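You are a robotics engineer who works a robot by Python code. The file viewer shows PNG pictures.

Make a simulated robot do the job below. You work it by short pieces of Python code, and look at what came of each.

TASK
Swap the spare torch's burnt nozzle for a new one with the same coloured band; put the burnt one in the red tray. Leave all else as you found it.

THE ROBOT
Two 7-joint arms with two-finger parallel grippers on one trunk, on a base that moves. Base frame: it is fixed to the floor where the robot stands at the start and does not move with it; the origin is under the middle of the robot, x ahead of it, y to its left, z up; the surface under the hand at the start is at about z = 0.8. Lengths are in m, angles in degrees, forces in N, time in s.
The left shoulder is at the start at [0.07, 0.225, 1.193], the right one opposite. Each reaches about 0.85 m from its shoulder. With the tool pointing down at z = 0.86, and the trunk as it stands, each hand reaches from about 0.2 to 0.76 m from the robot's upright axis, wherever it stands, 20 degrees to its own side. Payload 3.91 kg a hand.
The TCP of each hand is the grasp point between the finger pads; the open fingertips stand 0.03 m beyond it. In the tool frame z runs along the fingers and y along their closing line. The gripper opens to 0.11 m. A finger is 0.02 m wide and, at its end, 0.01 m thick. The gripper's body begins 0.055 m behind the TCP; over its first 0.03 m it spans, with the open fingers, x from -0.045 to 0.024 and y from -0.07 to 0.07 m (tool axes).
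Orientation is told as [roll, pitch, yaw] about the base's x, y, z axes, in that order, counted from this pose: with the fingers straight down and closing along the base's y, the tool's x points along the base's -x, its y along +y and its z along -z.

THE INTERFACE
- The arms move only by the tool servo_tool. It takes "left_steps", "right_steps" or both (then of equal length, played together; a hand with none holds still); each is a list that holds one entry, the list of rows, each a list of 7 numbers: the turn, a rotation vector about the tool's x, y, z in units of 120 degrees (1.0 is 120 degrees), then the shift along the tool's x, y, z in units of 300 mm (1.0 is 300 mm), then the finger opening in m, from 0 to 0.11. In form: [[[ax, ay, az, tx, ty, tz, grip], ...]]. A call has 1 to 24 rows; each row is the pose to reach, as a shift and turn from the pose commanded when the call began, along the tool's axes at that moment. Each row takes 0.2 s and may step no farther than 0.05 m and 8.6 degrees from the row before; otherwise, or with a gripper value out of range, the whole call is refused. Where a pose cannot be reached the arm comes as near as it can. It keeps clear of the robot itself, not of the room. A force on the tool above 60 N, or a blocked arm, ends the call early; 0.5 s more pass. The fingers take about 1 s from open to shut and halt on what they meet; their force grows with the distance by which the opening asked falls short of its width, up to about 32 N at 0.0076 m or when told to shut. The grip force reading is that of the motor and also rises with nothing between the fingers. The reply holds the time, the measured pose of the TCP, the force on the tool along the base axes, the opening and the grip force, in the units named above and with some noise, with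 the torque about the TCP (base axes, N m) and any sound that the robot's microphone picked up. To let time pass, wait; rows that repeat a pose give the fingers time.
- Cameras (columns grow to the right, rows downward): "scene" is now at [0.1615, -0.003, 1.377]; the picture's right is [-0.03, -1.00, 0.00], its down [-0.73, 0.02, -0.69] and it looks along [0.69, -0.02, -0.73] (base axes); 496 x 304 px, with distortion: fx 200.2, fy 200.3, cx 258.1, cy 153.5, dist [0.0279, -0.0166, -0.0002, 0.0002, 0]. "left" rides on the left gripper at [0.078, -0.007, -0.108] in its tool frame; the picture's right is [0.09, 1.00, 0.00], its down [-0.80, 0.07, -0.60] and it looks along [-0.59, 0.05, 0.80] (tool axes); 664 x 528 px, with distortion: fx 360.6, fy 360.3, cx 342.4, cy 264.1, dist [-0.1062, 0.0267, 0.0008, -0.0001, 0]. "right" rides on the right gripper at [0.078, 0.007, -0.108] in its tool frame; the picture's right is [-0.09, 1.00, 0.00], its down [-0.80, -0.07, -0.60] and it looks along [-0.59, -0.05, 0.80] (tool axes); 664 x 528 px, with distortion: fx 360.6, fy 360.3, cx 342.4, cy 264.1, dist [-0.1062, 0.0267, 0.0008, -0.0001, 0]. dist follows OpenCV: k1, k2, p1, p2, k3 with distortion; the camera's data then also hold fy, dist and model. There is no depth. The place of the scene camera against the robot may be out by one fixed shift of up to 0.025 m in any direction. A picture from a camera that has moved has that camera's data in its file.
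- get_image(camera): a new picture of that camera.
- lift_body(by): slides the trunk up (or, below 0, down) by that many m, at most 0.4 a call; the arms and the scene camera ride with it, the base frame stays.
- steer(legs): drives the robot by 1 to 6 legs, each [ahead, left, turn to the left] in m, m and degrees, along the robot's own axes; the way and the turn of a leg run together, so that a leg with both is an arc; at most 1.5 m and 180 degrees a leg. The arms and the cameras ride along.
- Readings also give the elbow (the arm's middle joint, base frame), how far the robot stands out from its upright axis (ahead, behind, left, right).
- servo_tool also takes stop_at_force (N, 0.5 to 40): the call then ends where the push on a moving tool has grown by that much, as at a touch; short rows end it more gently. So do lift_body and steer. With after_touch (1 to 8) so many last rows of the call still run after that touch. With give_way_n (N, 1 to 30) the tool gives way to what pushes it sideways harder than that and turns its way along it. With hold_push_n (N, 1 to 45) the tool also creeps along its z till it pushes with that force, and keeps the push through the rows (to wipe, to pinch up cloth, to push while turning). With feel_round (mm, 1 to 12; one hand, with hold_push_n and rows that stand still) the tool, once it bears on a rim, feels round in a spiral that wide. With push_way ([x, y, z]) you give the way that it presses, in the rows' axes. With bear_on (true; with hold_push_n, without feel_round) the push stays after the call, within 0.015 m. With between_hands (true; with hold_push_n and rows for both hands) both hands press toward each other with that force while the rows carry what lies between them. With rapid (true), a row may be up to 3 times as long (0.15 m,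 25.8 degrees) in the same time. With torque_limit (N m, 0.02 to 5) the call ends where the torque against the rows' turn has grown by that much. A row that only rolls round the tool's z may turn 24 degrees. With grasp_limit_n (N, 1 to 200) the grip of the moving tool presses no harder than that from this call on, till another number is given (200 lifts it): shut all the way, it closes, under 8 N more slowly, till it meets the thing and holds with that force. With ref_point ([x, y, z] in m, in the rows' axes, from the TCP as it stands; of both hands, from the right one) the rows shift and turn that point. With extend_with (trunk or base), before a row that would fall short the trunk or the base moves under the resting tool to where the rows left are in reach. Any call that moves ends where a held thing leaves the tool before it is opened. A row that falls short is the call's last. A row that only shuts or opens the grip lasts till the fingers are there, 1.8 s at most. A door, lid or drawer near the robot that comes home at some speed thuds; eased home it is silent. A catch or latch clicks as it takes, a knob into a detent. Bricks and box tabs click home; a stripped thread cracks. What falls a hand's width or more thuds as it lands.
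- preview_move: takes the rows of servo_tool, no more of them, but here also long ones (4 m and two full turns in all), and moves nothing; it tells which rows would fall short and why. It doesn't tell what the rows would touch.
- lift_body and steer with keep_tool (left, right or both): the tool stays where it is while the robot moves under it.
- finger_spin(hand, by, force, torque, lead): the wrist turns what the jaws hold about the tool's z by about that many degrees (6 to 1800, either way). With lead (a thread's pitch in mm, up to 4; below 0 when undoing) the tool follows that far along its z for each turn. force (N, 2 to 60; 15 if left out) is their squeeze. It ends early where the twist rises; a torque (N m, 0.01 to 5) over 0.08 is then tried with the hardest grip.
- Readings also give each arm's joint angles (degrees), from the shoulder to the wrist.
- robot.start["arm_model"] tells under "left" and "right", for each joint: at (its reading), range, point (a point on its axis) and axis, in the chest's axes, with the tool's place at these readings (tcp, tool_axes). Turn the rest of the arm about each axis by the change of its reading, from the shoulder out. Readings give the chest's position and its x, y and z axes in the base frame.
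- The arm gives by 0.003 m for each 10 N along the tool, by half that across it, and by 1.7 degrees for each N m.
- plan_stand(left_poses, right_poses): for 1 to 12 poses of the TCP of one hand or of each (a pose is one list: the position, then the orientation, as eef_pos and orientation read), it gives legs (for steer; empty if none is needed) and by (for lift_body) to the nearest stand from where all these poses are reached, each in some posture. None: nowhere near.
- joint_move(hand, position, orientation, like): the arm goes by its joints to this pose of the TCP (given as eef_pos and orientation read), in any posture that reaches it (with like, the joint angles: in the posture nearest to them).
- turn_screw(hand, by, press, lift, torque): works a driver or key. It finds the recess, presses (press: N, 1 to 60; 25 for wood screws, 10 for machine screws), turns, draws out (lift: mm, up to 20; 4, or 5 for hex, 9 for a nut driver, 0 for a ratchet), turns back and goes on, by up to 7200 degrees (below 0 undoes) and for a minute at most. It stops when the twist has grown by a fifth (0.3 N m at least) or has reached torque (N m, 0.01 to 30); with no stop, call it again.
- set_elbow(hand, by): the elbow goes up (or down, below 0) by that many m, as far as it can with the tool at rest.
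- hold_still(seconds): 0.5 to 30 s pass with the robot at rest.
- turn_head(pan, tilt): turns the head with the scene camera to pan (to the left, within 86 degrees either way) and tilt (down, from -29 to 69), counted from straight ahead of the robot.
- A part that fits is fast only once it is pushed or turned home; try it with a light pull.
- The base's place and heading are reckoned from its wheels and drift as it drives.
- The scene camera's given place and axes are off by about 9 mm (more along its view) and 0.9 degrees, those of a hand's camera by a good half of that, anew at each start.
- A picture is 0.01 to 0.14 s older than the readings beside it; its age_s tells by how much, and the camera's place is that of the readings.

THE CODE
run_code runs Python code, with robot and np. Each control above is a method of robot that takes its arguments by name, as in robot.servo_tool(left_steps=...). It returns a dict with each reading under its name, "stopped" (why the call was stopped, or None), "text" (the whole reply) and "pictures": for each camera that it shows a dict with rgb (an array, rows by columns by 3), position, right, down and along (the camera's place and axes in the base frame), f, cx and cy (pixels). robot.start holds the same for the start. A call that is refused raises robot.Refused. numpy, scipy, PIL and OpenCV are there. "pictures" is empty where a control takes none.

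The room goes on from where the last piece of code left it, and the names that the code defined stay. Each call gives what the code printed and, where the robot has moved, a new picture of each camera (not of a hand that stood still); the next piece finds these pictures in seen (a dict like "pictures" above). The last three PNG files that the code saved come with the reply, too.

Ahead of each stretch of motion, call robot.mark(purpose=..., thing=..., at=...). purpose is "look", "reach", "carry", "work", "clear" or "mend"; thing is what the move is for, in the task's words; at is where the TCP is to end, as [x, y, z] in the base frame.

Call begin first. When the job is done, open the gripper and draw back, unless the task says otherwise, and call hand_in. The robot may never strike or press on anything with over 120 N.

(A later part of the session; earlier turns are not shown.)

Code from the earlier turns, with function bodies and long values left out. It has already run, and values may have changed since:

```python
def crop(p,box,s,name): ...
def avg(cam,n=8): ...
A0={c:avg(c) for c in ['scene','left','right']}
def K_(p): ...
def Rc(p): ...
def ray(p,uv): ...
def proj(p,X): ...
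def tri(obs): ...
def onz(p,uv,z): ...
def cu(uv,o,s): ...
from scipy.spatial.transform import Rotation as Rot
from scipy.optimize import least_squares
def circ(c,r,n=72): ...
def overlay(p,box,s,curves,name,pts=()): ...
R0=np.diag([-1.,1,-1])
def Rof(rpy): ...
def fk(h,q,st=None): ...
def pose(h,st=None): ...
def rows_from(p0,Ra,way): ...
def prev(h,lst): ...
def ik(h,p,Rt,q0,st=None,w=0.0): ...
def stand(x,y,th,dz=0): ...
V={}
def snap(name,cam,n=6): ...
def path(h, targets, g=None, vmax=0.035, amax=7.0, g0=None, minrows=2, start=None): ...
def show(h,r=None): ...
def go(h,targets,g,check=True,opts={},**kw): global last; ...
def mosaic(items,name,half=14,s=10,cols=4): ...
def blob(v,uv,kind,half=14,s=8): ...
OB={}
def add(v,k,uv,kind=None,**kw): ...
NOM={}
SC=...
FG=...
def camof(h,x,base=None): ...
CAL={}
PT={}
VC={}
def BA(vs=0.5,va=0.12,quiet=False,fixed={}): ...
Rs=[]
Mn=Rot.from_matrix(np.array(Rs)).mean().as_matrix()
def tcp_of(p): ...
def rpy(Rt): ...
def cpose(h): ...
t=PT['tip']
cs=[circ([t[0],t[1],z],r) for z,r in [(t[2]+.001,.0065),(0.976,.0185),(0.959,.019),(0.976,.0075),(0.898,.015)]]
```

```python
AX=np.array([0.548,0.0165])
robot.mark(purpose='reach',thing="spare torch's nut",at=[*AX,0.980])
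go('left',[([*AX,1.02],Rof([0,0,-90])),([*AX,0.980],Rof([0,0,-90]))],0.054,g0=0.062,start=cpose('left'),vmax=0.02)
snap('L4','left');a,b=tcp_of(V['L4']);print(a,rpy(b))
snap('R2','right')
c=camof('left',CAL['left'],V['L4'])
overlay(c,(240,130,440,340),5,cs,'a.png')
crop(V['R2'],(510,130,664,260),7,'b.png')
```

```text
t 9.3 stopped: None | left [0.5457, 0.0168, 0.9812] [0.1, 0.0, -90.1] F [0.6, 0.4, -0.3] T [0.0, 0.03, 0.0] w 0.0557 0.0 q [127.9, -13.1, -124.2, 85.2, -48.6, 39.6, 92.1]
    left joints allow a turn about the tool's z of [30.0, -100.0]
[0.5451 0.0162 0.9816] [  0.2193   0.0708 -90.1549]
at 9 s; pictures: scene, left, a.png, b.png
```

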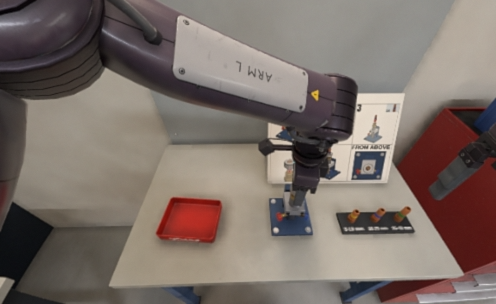

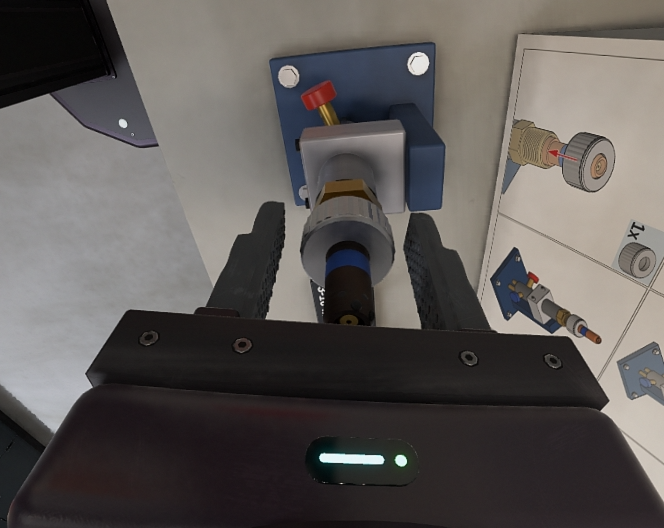

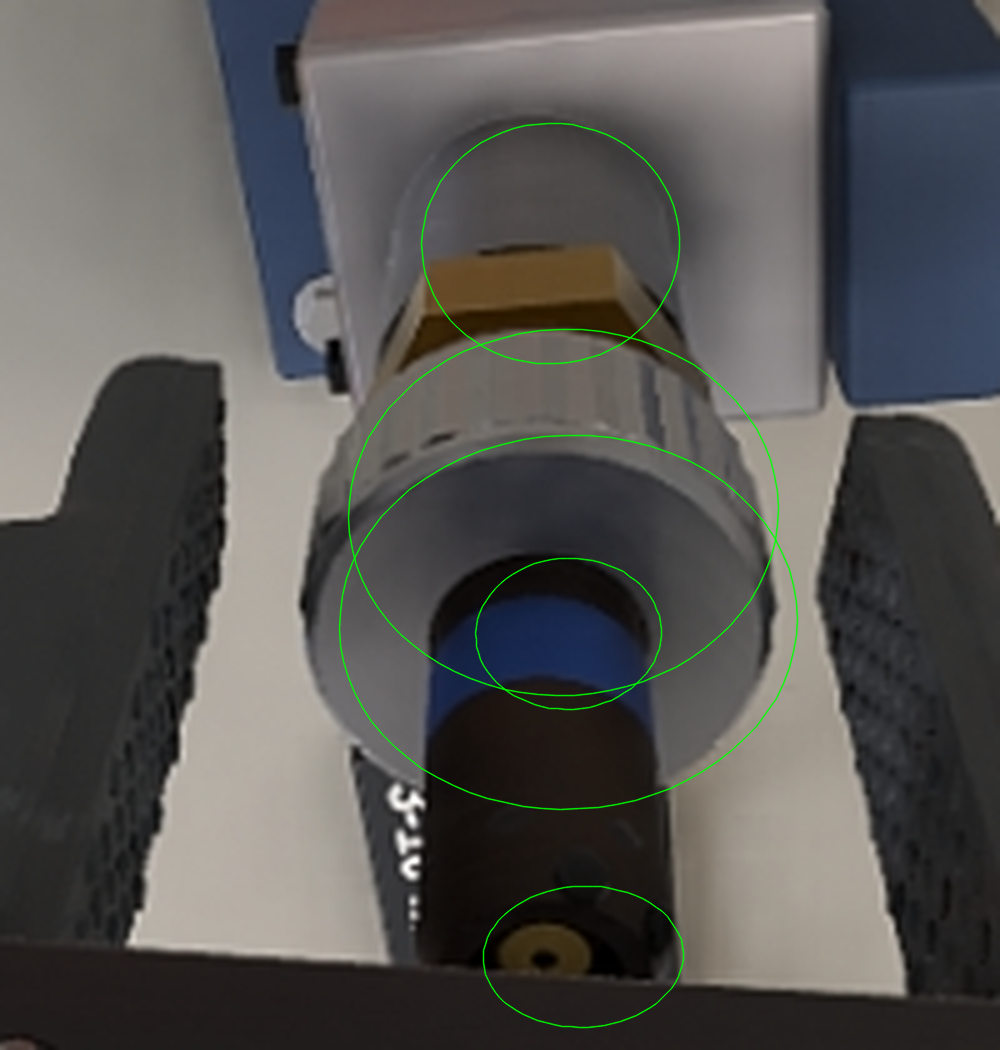

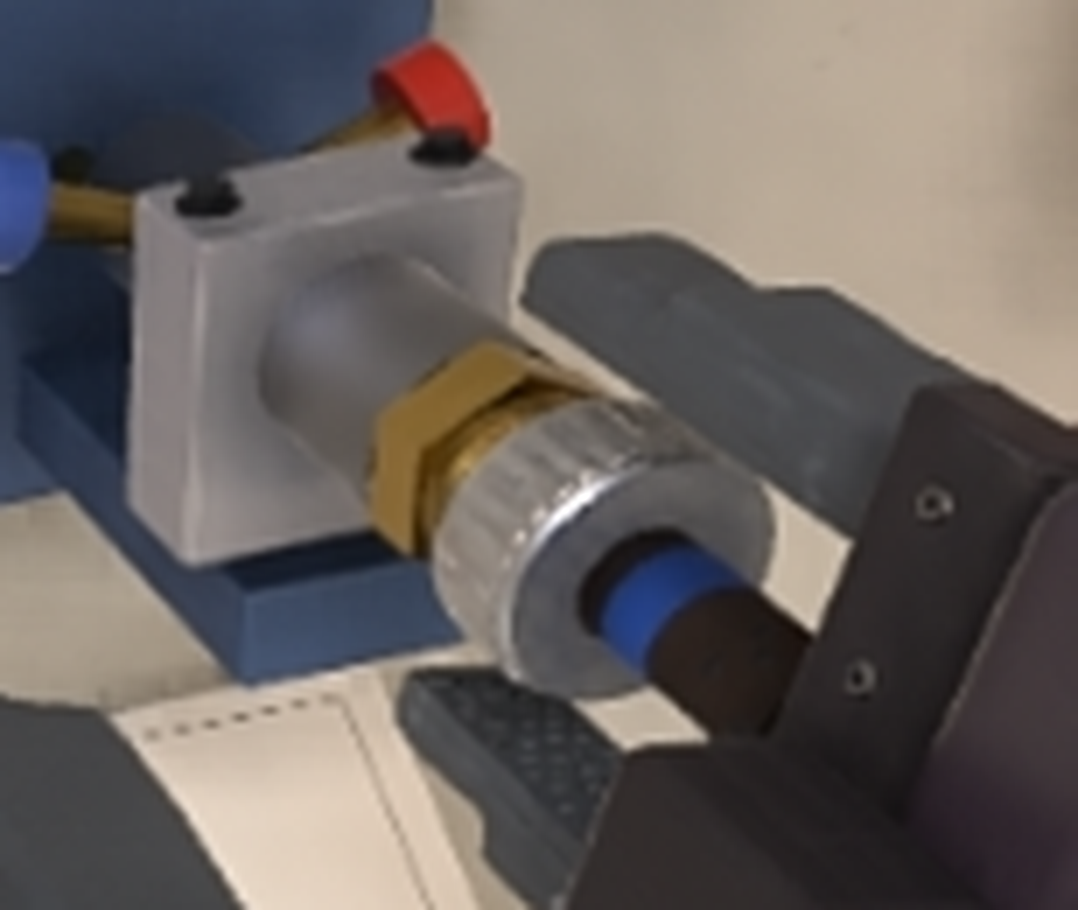

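```python
add('L4','tip',cu((544,960),(240,130),5));add('L4','bFL',(289,76),'bolt');add('L4','bBL',(418,63),'bolt')
mosaic([(v,k,uv) for (v,k),uv in OB.items() if v=='L4'],'a.png',cols=3)
s=BA(vs=1.0,va=0.15)
def intool(v,X):
    c=VC[v];h=c['cam'];cm=camof(h,CAL[h])
    return cm['position']+Rc(cm)@(Rc(c).T@(np.array(X)-c['position']))
t=PT['tip']
print('tip in tool',intool('L4',t),'nut',intool('L4',t-[0,0,0.044]),'L3',intool('L3',t))
cs=[circ([t[0],t[1],t[2]+z],r) for z,r in [(.001,.0065),(-.0355,.0185),(-.052,.02),(-.0355,.008),(-.113,.016)]]
overlay(VC['L4'],(240,130,440,340),5,cs,'b.png')
```

```text
chi2 20.729048133696608 dof 54
{'left': array([-1.3366, -2.2389, -8.1072, -0.1203, -0.1347, -0.0174]), 'right': array([ 0.4481, -1.4968, -2.1372,  0.4087,  0.6242, -0.3683])} [0.3939 1.3436 1.7608 0.1311 0.1377 0.0805 0.3558 1.3513 1.7395 0.1581 0.1374 0.0836]
g [  9.2598   0.4852  31.5072  22.2183 -61.1875  25.469   46.4015]
{'L1': array([ 0.06,  0.04, -0.21,  0.  , -0.05, -0.02]), 'L2': array([-0.6 ,  0.61, -0.21, -0.04, -0.03,  0.04]), 'L3': array([-0.49,  0.02,  0.19, -0.05,  0.05, -0.06]), 'L4': array([ 1.52, -0.36, -0.09,  0.02,  0.02, -0.02]), 'R1': array([ 0.28, -0.94, -0.13,  0.12,  0.03, -0.03])}
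bBL [0.5949 0.0735 0.809 ] [1.1 1.  3.2]
bFL [0.5024 0.0567 0.8088] [0.8 0.9 2.9]
bFR [ 0.5192 -0.036   0.8089] [0.9 1.  2.8]
tip [0.547  0.0166 1.0116] [0.7 0.8 2.2]
yel [ 0.5693 -0.1617  0.8617] [1.  1.1 2.7]
tip in tool [-0.0001  0.0005 -0.0301] nut [-0.0002  0.0003  0.0139] L3 [-0.0015 -0.0092  0.0434]
at 9 s; pictures: a.png, b.png
```

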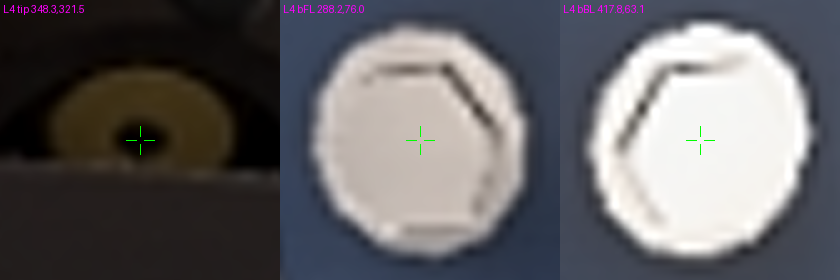

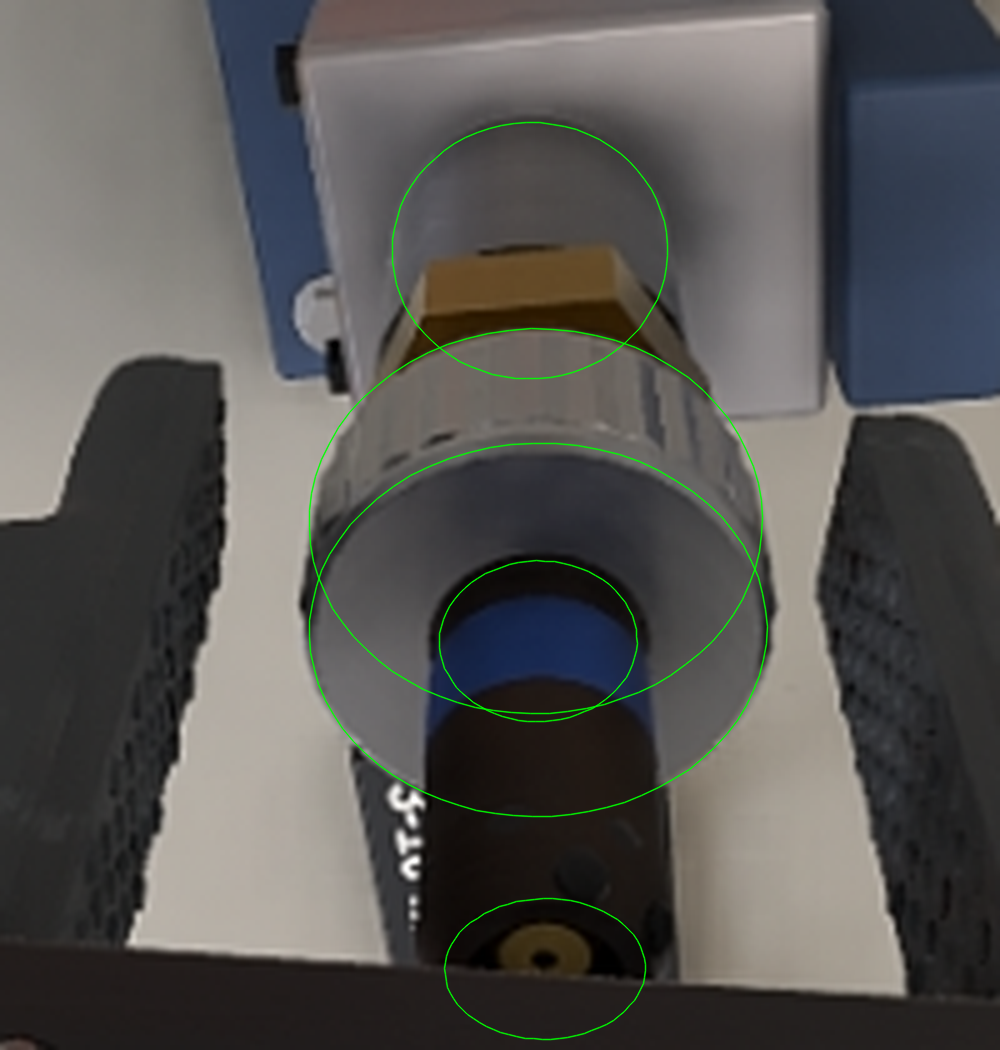

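```python
crop(V['L4'],(500,105,625,205),10,'a.png')
```

```text
at 9 s; pictures: a.png
```

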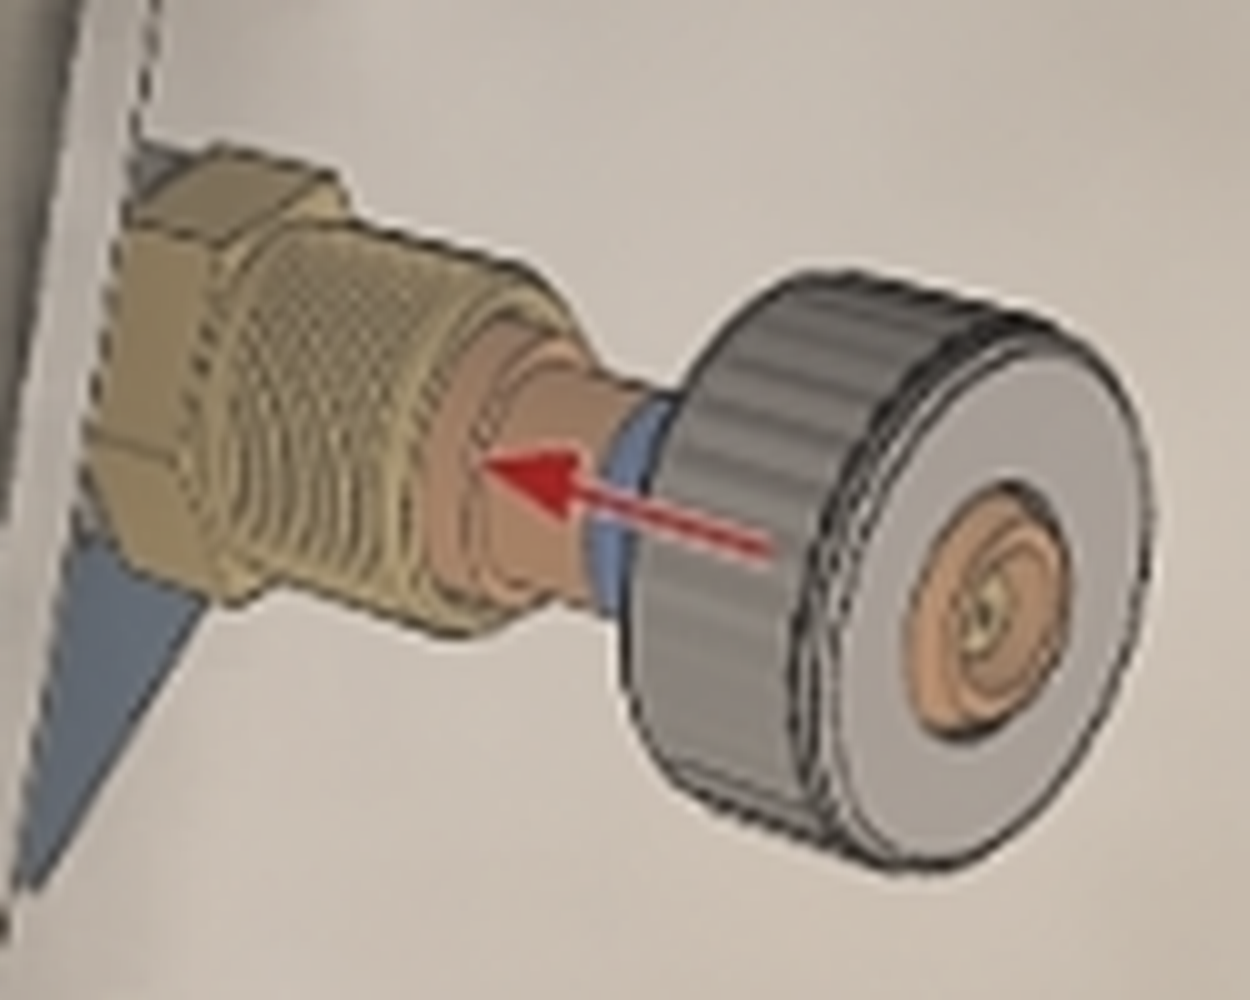

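```python
robot.mark(purpose='work',thing="spare torch's nut",at=[0.547,0.0166,0.984])
last=robot.finger_spin(hand='left',by=-360,force=30,torque=1.0,lead=-2.0)
print(last['text'])
snap('L5','left');snap('R3','right');crop(V['R3'],(510,130,664,260),7,'b.png');crop(V['L5'],(240,130,440,340),5,'a.png')
```

```text
time_s: 37.7
left_eef_pos: [0.5465, 0.016, 0.9851]
left_orientation: [0.6, -0.3, -30.0]
left_wrist_force: [-0.5, 0.5, 1.1]
left_mean force: [-0.55, 0.26, -2.17]
left_wrist_torque: [-0.02, 0.0, -0.03]
left_width: 0.0568
left_gripper_force: 0.1
left_joint angles: [109.2, -7.6, -102.7, 77.3, -79.3, 21.1, 135.1]
left_elbow: [0.4045, 0.2736, 1.2904]
right_eef_pos: [0.46, -0.2227, 1.1539]
right_orientation: [-0.1, 0.0, 0.1]
right_wrist_force: [0.1, -0.2, -0.3]
right_mean force: [0.12, 0.11, -0.23]
right_wrist_torque: [-0.01, 0.02, 0.02]
right_width: 0.1099
right_gripper_force: 0.0
right_joint angles: [13.5, 132.1, 15.4, 127.8, -83.6, 50.1, 141.3]
right_elbow: [0.2057, -0.3832, 1.3997]
trunk travel left (down, up): [-0.69, 0.25]
robot x, y, heading: [0.0876, 0.0468, 9.8]
stands out: [0.5, 0.265, 0.285, 0.528]
chest position: [0.0924, 0.0468, 1.1956]
chest axes: [[0.9856, 0.1689, -0.0032], [-0.1689, 0.9856, 0.002], [0.0035, -0.0015, 1.0]]
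head pan, tilt: [-1.7, 46.3]
fingers rolled: -360.0
strokes: 6
at 38 s; pictures: scene, left, b.png, a.png
```

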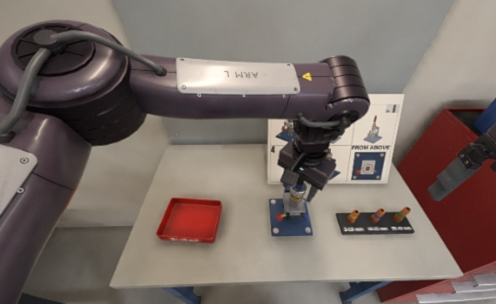

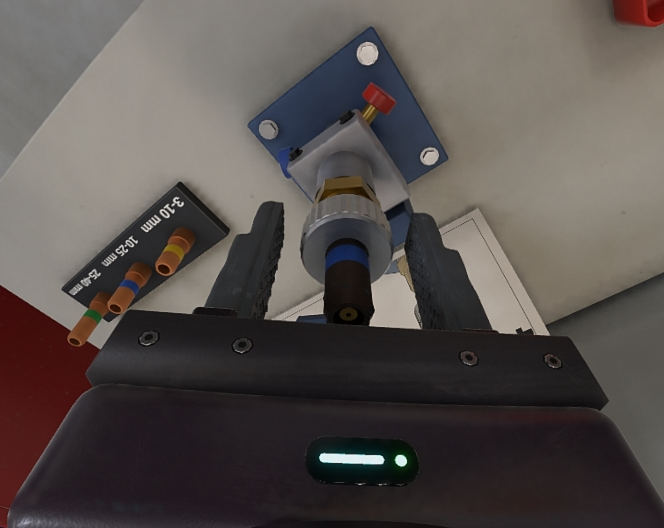

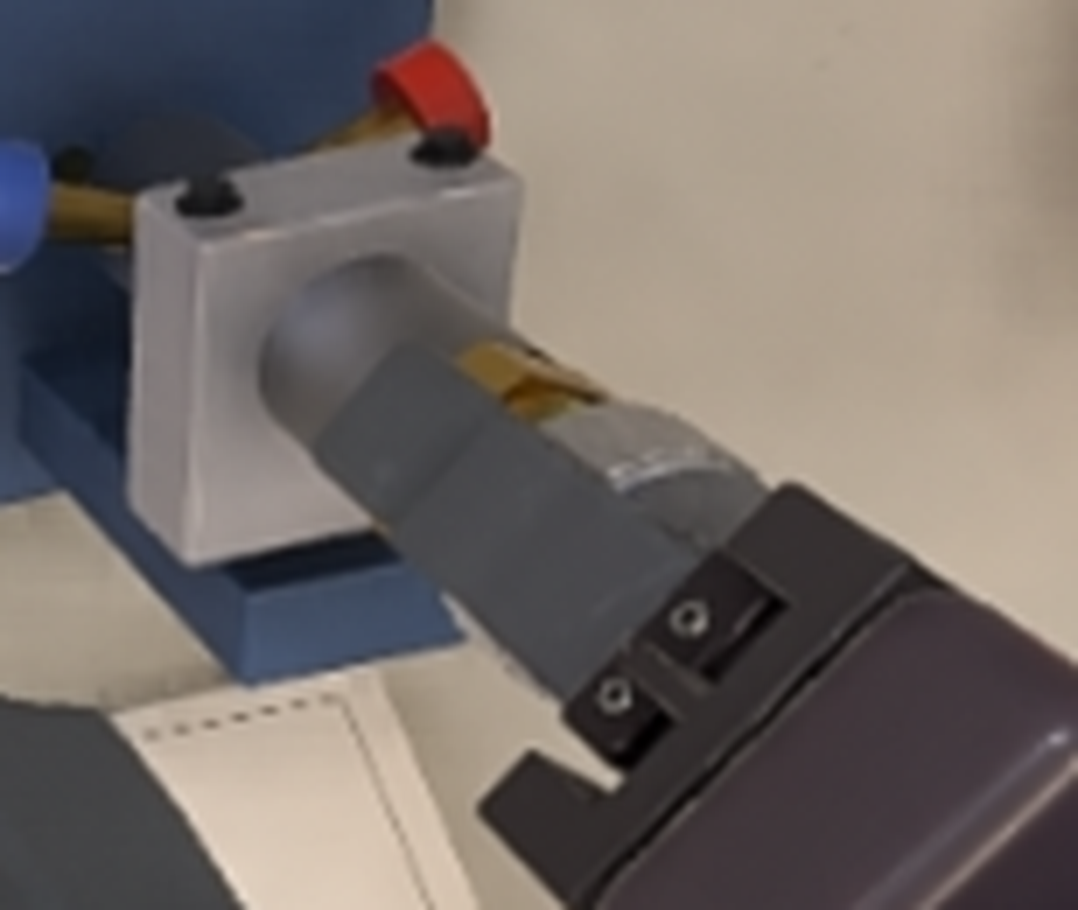

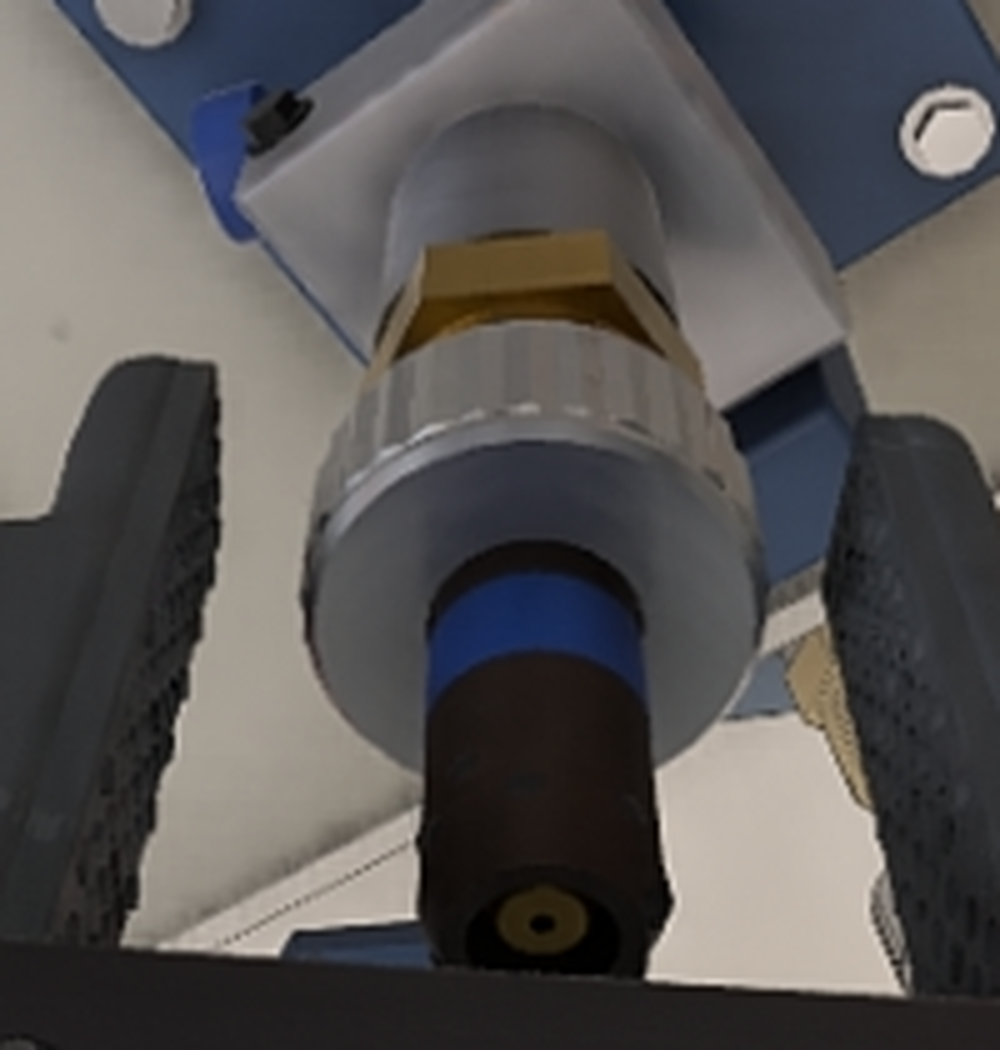

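```python
add('L5','tip',cu((542,923),(240,130),5));add('L5','bFL',(367,53),'bolt');add('L5','bBL',cu((947,131),(240,130),5));add('L5','bFR',(268,129),'bolt',half=11)
add('L5','yel',(163,270),'hole');add('L5','blu',(114,308),'hole');add('L5','grn',(73,342),'hole')
mosaic([(v,k,uv) for (v,k),uv in OB.items() if v=='L5'],'a.png',cols=4)
s=BA(vs=1.0,va=0.15)
t=PT['tip']
print('tip in tool',intool('L5',t),'nut',intool('L5',t-[0,0,0.044]),'L4',intool('L4',t))
def z_on_cyl(c,uv,r,ax):
    o,d=ray(c,uv);a=d[:2]@d[:2];b=2*(o[:2]-ax[:2])@d[:2];cc=(o[:2]-ax[:2])@(o[:2]-ax[:2])-r*r
    return (o+d*(-b-np.sqrt(b*b-4*a*cc))/(2*a))[2]
for v,pp in [('L4',[(535,329),(538,553),(538,595),(538,454)]),('L5',[(535,321),(535,540),(535,573),(535,441)])]:
    print(v,[round(z_on_cyl(VC[v],cu(u,(240,130),5),r,t),4) for u,r in zip(pp,[.02,.0085,.008,.0175])])
```

```text
chi2 22.251960982391136 dof 66
{'left': array([-1.461 , -2.4421, -8.3769, -0.1249, -0.0817, -0.0224]), 'right': array([ 0.5242, -1.7085, -2.3756,  0.3966,  0.5929, -0.3653])} [0.3565 1.3273 1.7364 0.1264 0.1211 0.077  0.3407 1.3339 1.7191 0.1554 0.1318 0.082 ]
g [  9.5504   0.4957  31.4382  22.1108 -60.9353  25.6472  46.7241]
{'L1': array([ 0.12,  0.18, -0.14,  0.  , -0.04, -0.04]), 'L2': array([-0.52,  0.69, -0.1 , -0.05, -0.03,  0.03]), 'L3': array([-0.4 ,  0.08,  0.41, -0.05,  0.07, -0.06]), 'L4': array([ 1.69, -0.36,  0.07,  0.01,  0.03, -0.01]), 'L5': array([-0.1 , -0.43, -0.55,  0.03,  0.03,  0.04]), 'R1': array([ 0.28, -0.81, -0.17,  0.1 ,  0.03, -0.04])}
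bBL [0.5954 0.0736 0.8079] [0.9 0.9 2.8]
bFL [0.5027 0.0567 0.8082] [0.8 0.8 2.7]
bFR [ 0.5195 -0.036   0.8083] [0.8 0.9 2.7]
blu [ 0.5825 -0.2307  0.867 ] [1.1 1.2 2.6]
grn [ 0.595  -0.2996  0.8729] [1.2 1.4 2.7]
tip [0.5472 0.0167 1.0115] [0.6 0.7 2.1]
yel [ 0.5698 -0.1618  0.8612] [0.9 1.  2.5]
tip in tool [-0.0001  0.0003 -0.0266] nut [ 0.0001 -0.0001  0.0174] L4 [ 0.0001  0.0004 -0.0301]
L4 [np.float64(0.9595), np.float64(0.9757), np.float64(0.9808), np.float64(0.9759)]
L5 [np.float64(0.9619), np.float64(0.9774), np.float64(0.9814), np.float64(0.9774)]
at 38 s; pictures: a.png
```

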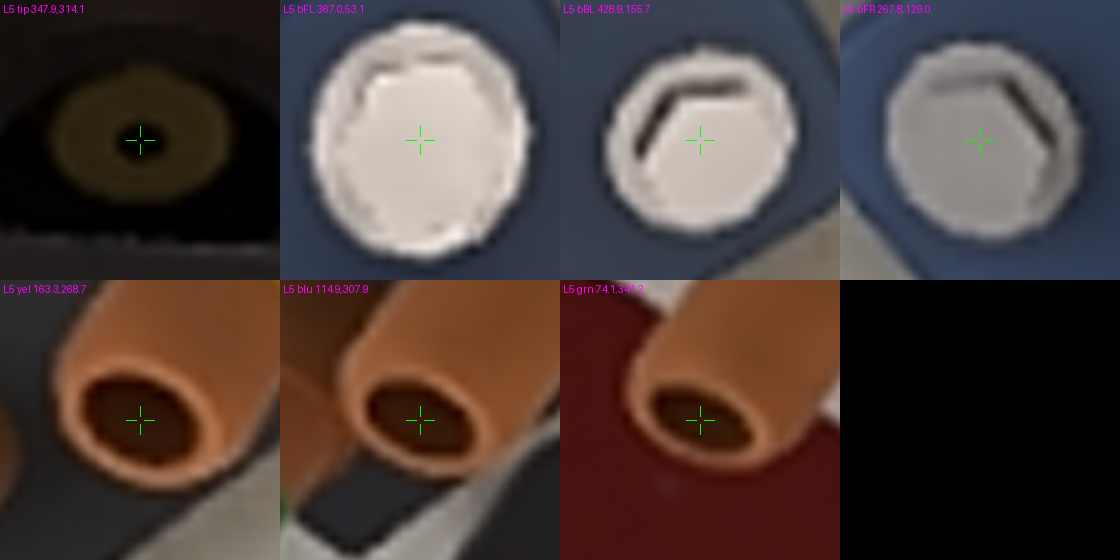

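```python
robot.mark(purpose='work',thing="spare torch's nut",at=[0.547,0.0166,0.988])
rows=[[0,0,a/120,0,0,0.0015*a/60/0.3,0.0568] for a in (15,35,50,60)]
last=robot.servo_tool(left_steps=[rows]);show('left')
last=robot.finger_spin(hand='left',by=-1200,force=20,torque=1.0,lead=-1.6)
print(last['text'])
snap('L6','left');snap('R4','right');crop(V['R4'],(510,130,664,260),7,'b.png');crop(V['L6'],(240,130,440,340),5,'a.png')
```

```text
t 38.9 stopped: None | left [0.5463, 0.0165, 0.983] [0.6, 0.3, -90.1] F [1.2, -0.6, -0.4] T [-0.01, 0.05, 0.04] w 0.0568 0.0 q [119.8, -10.0, -114.9, 81.9, -64.0, 32.4, 83.2]
    left joints allow a turn about the tool's z of [80.0, -100.0]
time_s: 102.3
left_eef_pos: [0.5478, 0.0167, 0.988]
left_orientation: [0.1, -0.1, -9.3]
left_wrist_force: [1.0, 0.2, 0.1]
left_mean force: [-1.23, 0.11, -2.35]
left_wrist_torque: [0.01, -0.02, 0.02]
left_width: 0.0564
left_gripper_force: 0.1
left_joint angles: [107.0, -7.3, -98.7, 75.6, -83.8, 18.7, 153.6]
left_elbow: [0.4096, 0.2708, 1.2721]
right_eef_pos: [0.46, -0.2227, 1.1539]
right_orientation: [-0.1, 0.0, 0.1]
right_wrist_force: [0.1, 0.9, 0.1]
right_mean force: [0.23, -0.04, 0.0]
right_wrist_torque: [0.01, -0.01, 0.02]
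right_width: 0.1099
right_gripper_force: 0.1
right_joint angles: [13.6, 132.7, 15.7, 127.2, -84.0, 50.9, 140.6]
right_elbow: [0.203, -0.3796, 1.395]
trunk travel left (down, up): [-0.686, 0.254]
robot x, y, heading: [0.0876, 0.0468, 9.8]
stands out: [0.494, 0.265, 0.284, 0.525]
chest position: [0.0928, 0.0477, 1.1904]
chest axes: [[0.9856, 0.1689, -0.0032], [-0.1689, 0.9856, 0.0021], [0.0035, -0.0015, 1.0]]
head pan, tilt: [-1.7, 46.3]
fingers rolled: -980.0
strokes: 11
at 102 s; pictures: scene, left, b.png, a.png
```

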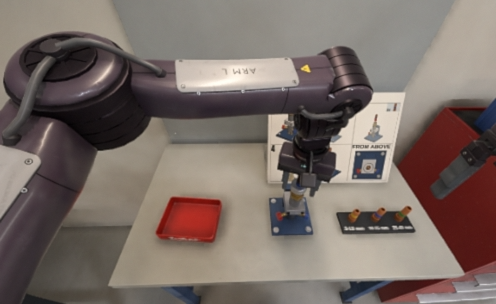

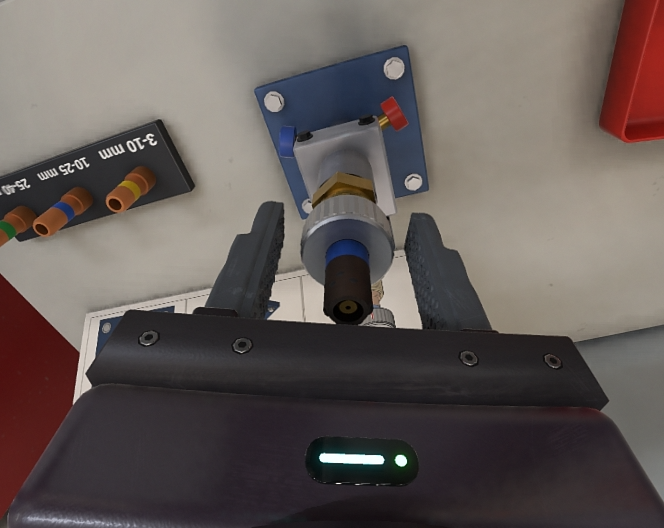

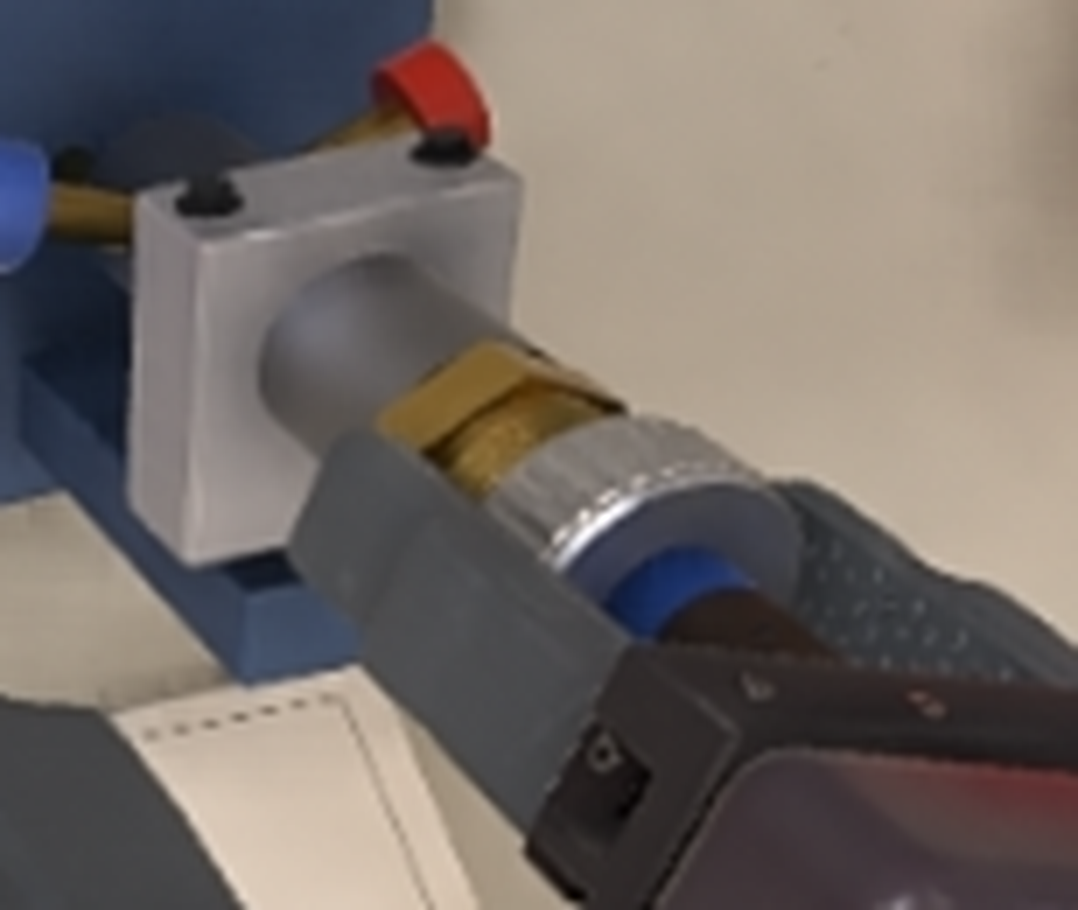

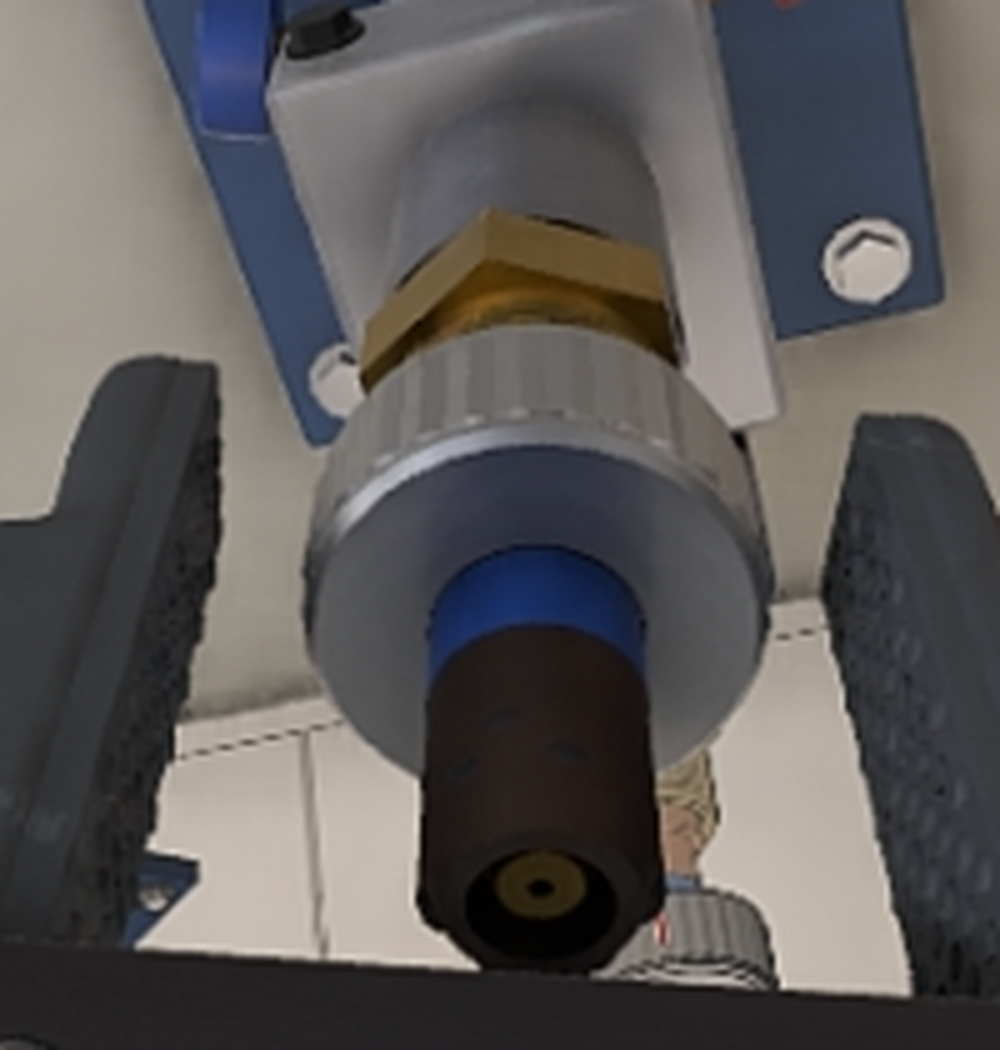

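```python
print(last['stopped'])
add('L6','tip',cu((540,887),(240,130),5));add('L6','bFL',(393,68),'bolt');add('L6','bBL',cu((868,260),(240,130),5),'bolt',half=11);add('L6','bFR',(274,101),'bolt',half=12)
add('L6','yel',(113,205),'hole');add('L6','blu',(41,229),'hole')
s=BA(vs=1.0,va=0.15,quiet=True)
t=PT['tip']
print('tip in tool',intool('L6',t),'nut',intool('L6',t-[0,0,0.04]))
for v,pp in [('L4',[(535,329),(538,553),(538,677),(538,454)]),('L5',[(535,321),(535,540),(535,650),(535,441)]),('L6',[(535,324),(535,545),(535,623),(535,446)])]:
    print(v,[round(z_on_cyl(VC[v],cu(u,(240,130),5),r,t),4) for u,r in zip(pp,[.02,.0085,.008,.0175])])
```

```text
None
chi2 23.740413247693997 dof 78
{'left': array([-1.4359, -2.4672, -8.45  , -0.1236, -0.091 , -0.0282]), 'right': array([ 0.4972, -1.7313, -2.4508,  0.3994,  0.6029, -0.3658])} [0.3304 1.3163 1.7216 0.1222 0.1102 0.0759 0.3303 1.3202 1.7062 0.1526 0.1289 0.0816]
g [  9.5816   0.5182  31.4657  22.2146 -61.0095  25.6305  46.6942]
bBL [0.5951 0.0738 0.8083] [0.9 0.8 2.6]
bFL [0.5025 0.057  0.8085] [0.8 0.7 2.5]
bFR [ 0.5193 -0.0357  0.8085] [0.8 0.7 2.6]
blu [ 0.5823 -0.2304  0.867 ] [1.  1.1 2.5]
grn [ 0.5949 -0.2992  0.873 ] [1.1 1.4 2.6]
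tip [0.547  0.0169 1.0116] [0.6 0.6 2.1]
yel [ 0.5697 -0.1615  0.8613] [0.9 0.9 2.4]
tip in tool [ 0.0004  0.0002 -0.0235] nut [0.0004 0.     0.0165]
L4 [np.float64(0.9598), np.float64(0.9758), np.float64(0.9914), np.float64(0.9761)]
L5 [np.float64(0.962), np.float64(0.9776), np.float64(0.9916), np.float64(0.9776)]
L6 [np.float64(0.9662), np.float64(0.9818), np.float64(0.9918), np.float64(0.982)]
at 102 s; pictures: none, as the robot has not moved
```

```python
robot.mark(purpose='work',thing="spare torch's nut",at=[0.547,0.0168,0.992])
rows=[[0,0,a/120,0,0,0.0008*a/81/0.3,0.0564] for a in (15,37,59,74,81)]
last=robot.servo_tool(left_steps=[rows]);show('left')
last=robot.finger_spin(hand='left',by=-990,force=20,torque=1.0,lead=-1.5)
print(last['text'])
snap('L7','left');snap('R5','right');crop(V['R5'],(510,130,664,260),7,'b.png');crop(V['L7'],(240,130,440,340),5,'a.png')
```

```text
t 103.7 stopped: None | left [0.5469, 0.0176, 0.9863] [0.0, 0.5, -90.4] F [-0.2, -0.1, 0.2] T [0.0, 0.04, 0.04] w 0.0564 0.1 q [122.0, -10.5, -116.4, 82.0, -61.9, 35.3, 83.8]
    left joints allow a turn about the tool's z of [70.0, -100.0]
time_s: 115.0
left_eef_pos: [0.5479, 0.0183, 0.9923]
left_orientation: [0.1, -0.2, -10.3]
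left_wrist_force: [-0.2, 0.0, -0.9]
left_wrist_torque: [-0.02, 0.01, -0.01]
left_width: 0.0374
left_gripper_force: 18.7
left_joint angles: [111.1, -7.5, -103.2, 77.5, -78.8, 23.5, 154.9]
left_elbow: [0.4025, 0.2732, 1.2938]
right_eef_pos: [0.46, -0.2226, 1.154]
right_orientation: [-0.1, 0.0, 0.1]
right_wrist_force: [-0.2, -0.6, -0.2]
right_wrist_torque: [0.0, -0.02, 0.0]
right_width: 0.1099
right_gripper_force: 0.0
right_joint angles: [13.5, 132.5, 15.6, 127.5, -83.9, 50.6, 140.9]
right_elbow: [0.2053, -0.3798, 1.3935]
trunk travel left (down, up): [-0.686, 0.254]
robot x, y, heading: [0.0876, 0.0468, 9.8]
stands out: [0.494, 0.265, 0.284, 0.526]
chest position: [0.0924, 0.0478, 1.1918]
chest axes: [[0.9856, 0.1689, -0.0033], [-0.1689, 0.9856, 0.002], [0.0036, -0.0015, 1.0]]
head pan, tilt: [-1.7, 46.3]
fingers rolled: -200.0
strokes: 2
stopped: it has come off its thread and is still held
at 115 s; pictures: scene, left, b.png, a.png
```

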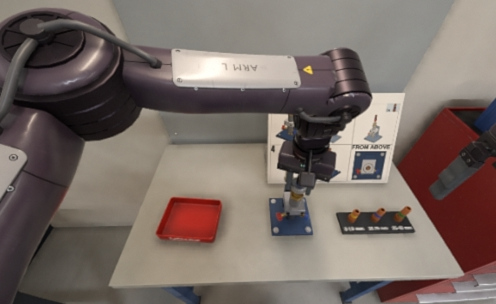

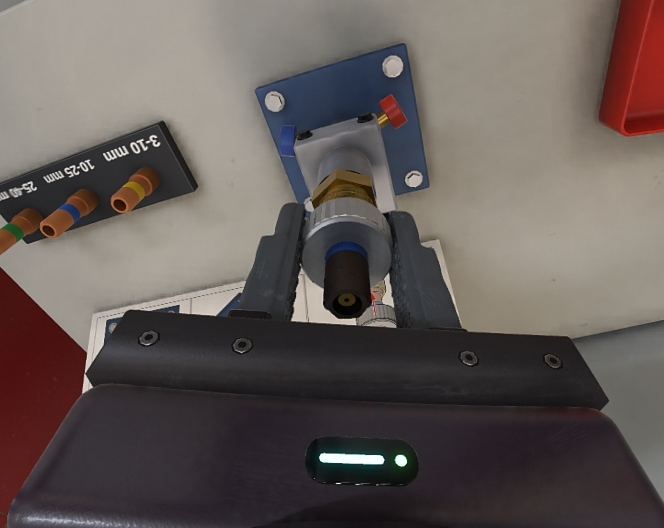

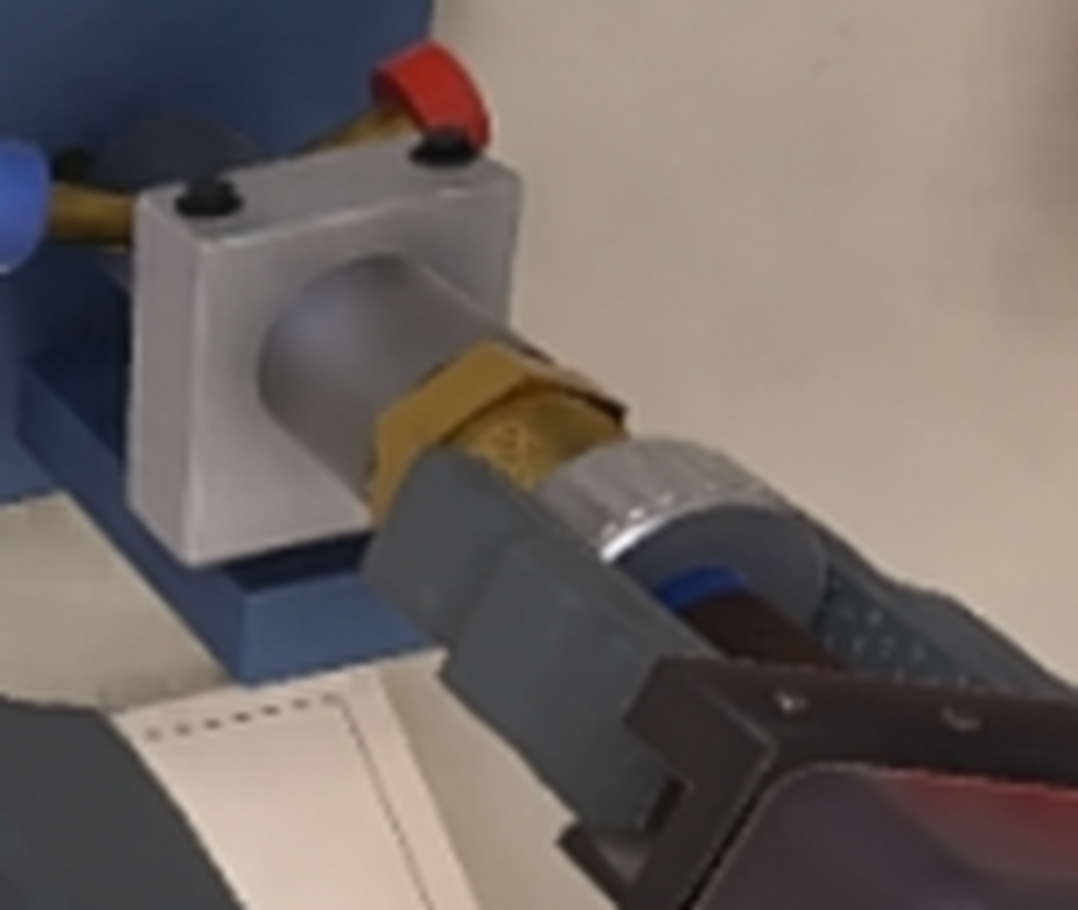

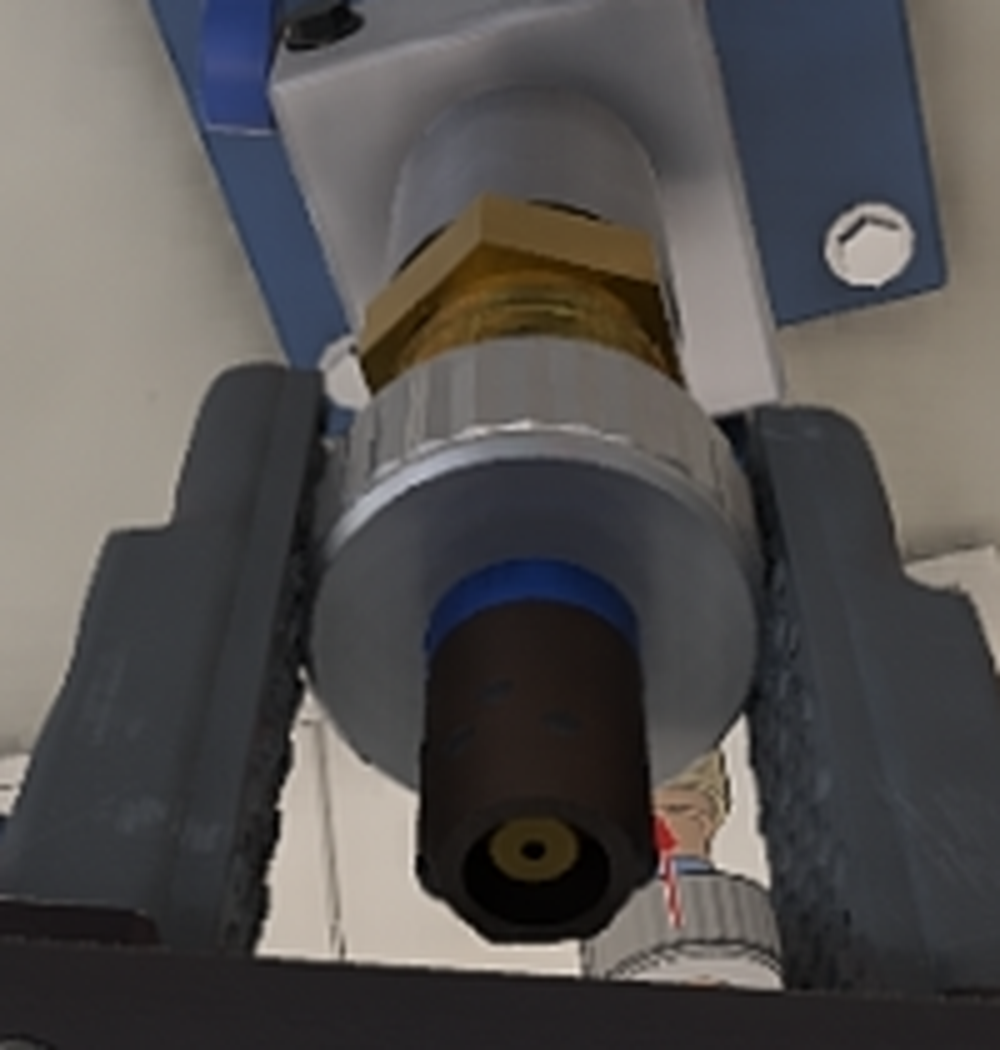

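```python
add('L7','tip',cu((534,849),(240,130),5));add('L7','bFL',(392,66),'bolt');add('L7','bBL',cu((869,244),(240,130),5),'bolt',half=11);add('L7','bFR',(275,101),'bolt',half=12)
add('L7','yel',(119,206),'hole');add('L7','blu',(48,231),'hole')
s=BA(vs=1.0,va=0.15,quiet=True)
def tcp_vis(v):
    c=VC[v];cm=camof(c['cam'],CAL[c['cam']]);Rt=Rc(c)@Rc(cm).T;U,_,Vt=np.linalg.svd(Rt);Rt=U@Vt
    return c['position']-Rt@cm['position'],Rt
CMD={'left':tcp_vis('L7')};OFF=CMD['left'];print(OFF[0],rpy(OFF[1]))
def mv(h,targets,g,opts={},**kw):
    r=go(h,targets,g,opts=opts,start=CMD[h],**kw)
    if r is not None:
        CMD[h]=(np.array(targets[-1][0],float),targets[-1][1])
        if r['stopped']: print('!! stopped, CMD unsure')
    return r
robot.mark(purpose='carry',thing="spare torch's nut",at=list(OFF[0]+[0,0,0.065]))
mv('left',[(OFF[0]+[0,0,0.065],OFF[1])],0.0,opts=dict(grasp_limit_n=20),vmax=0.009)
snap('L8','left');snap('R6','right');crop(V['R6'],(510,130,664,290),7,'b.png');crop(V['L8'],(240,110,440,320),5,'a.png')
```

```text
chi2 27.65625751661211 dof 90
{'left': array([-1.452 , -2.6438, -8.6602, -0.1347, -0.0791, -0.0323]), 'right': array([ 0.4646, -1.9271, -2.6551,  0.3742,  0.6156, -0.3704])} [0.3186 1.3112 1.715  0.1197 0.1052 0.0753 0.325  1.3137 1.7003 0.1513 0.1275 0.0813]
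g [  9.7765   0.5425  31.4609  22.3652 -60.9964  25.6757  46.7766]
bBL [0.5951 0.0741 0.8088] [0.8 0.7 2.6]
bFL [0.5025 0.0573 0.809 ] [0.7 0.7 2.5]
bFR [ 0.5193 -0.0353  0.809 ] [0.8 0.7 2.5]
blu [ 0.5825 -0.23    0.8674] [0.9 1.1 2.4]
grn [ 0.5951 -0.2988  0.8734] [1.1 1.3 2.5]
tip [0.547  0.0173 1.012 ] [0.6 0.5 2.1]
yel [ 0.5698 -0.161   0.8617] [0.8 0.9 2.4]
[0.5478 0.0174 0.9921] [  0.0426  -0.1647 -10.2967]
t 117.1 stopped: None | left [0.5479, 0.0184, 1.0574] [0.0, -0.2, -10.3] F [0.1, -0.2, -0.6] T [-0.01, -0.02, -0.01] w 0.0374 18.7 q [125.1, -8.6, -108.1, 77.9, -74.3, 38.4, 156.3]
    left joints allow a turn about the tool's z of [120.0, -20.0]
at 117 s; pictures: scene, left, b.png, a.png
```

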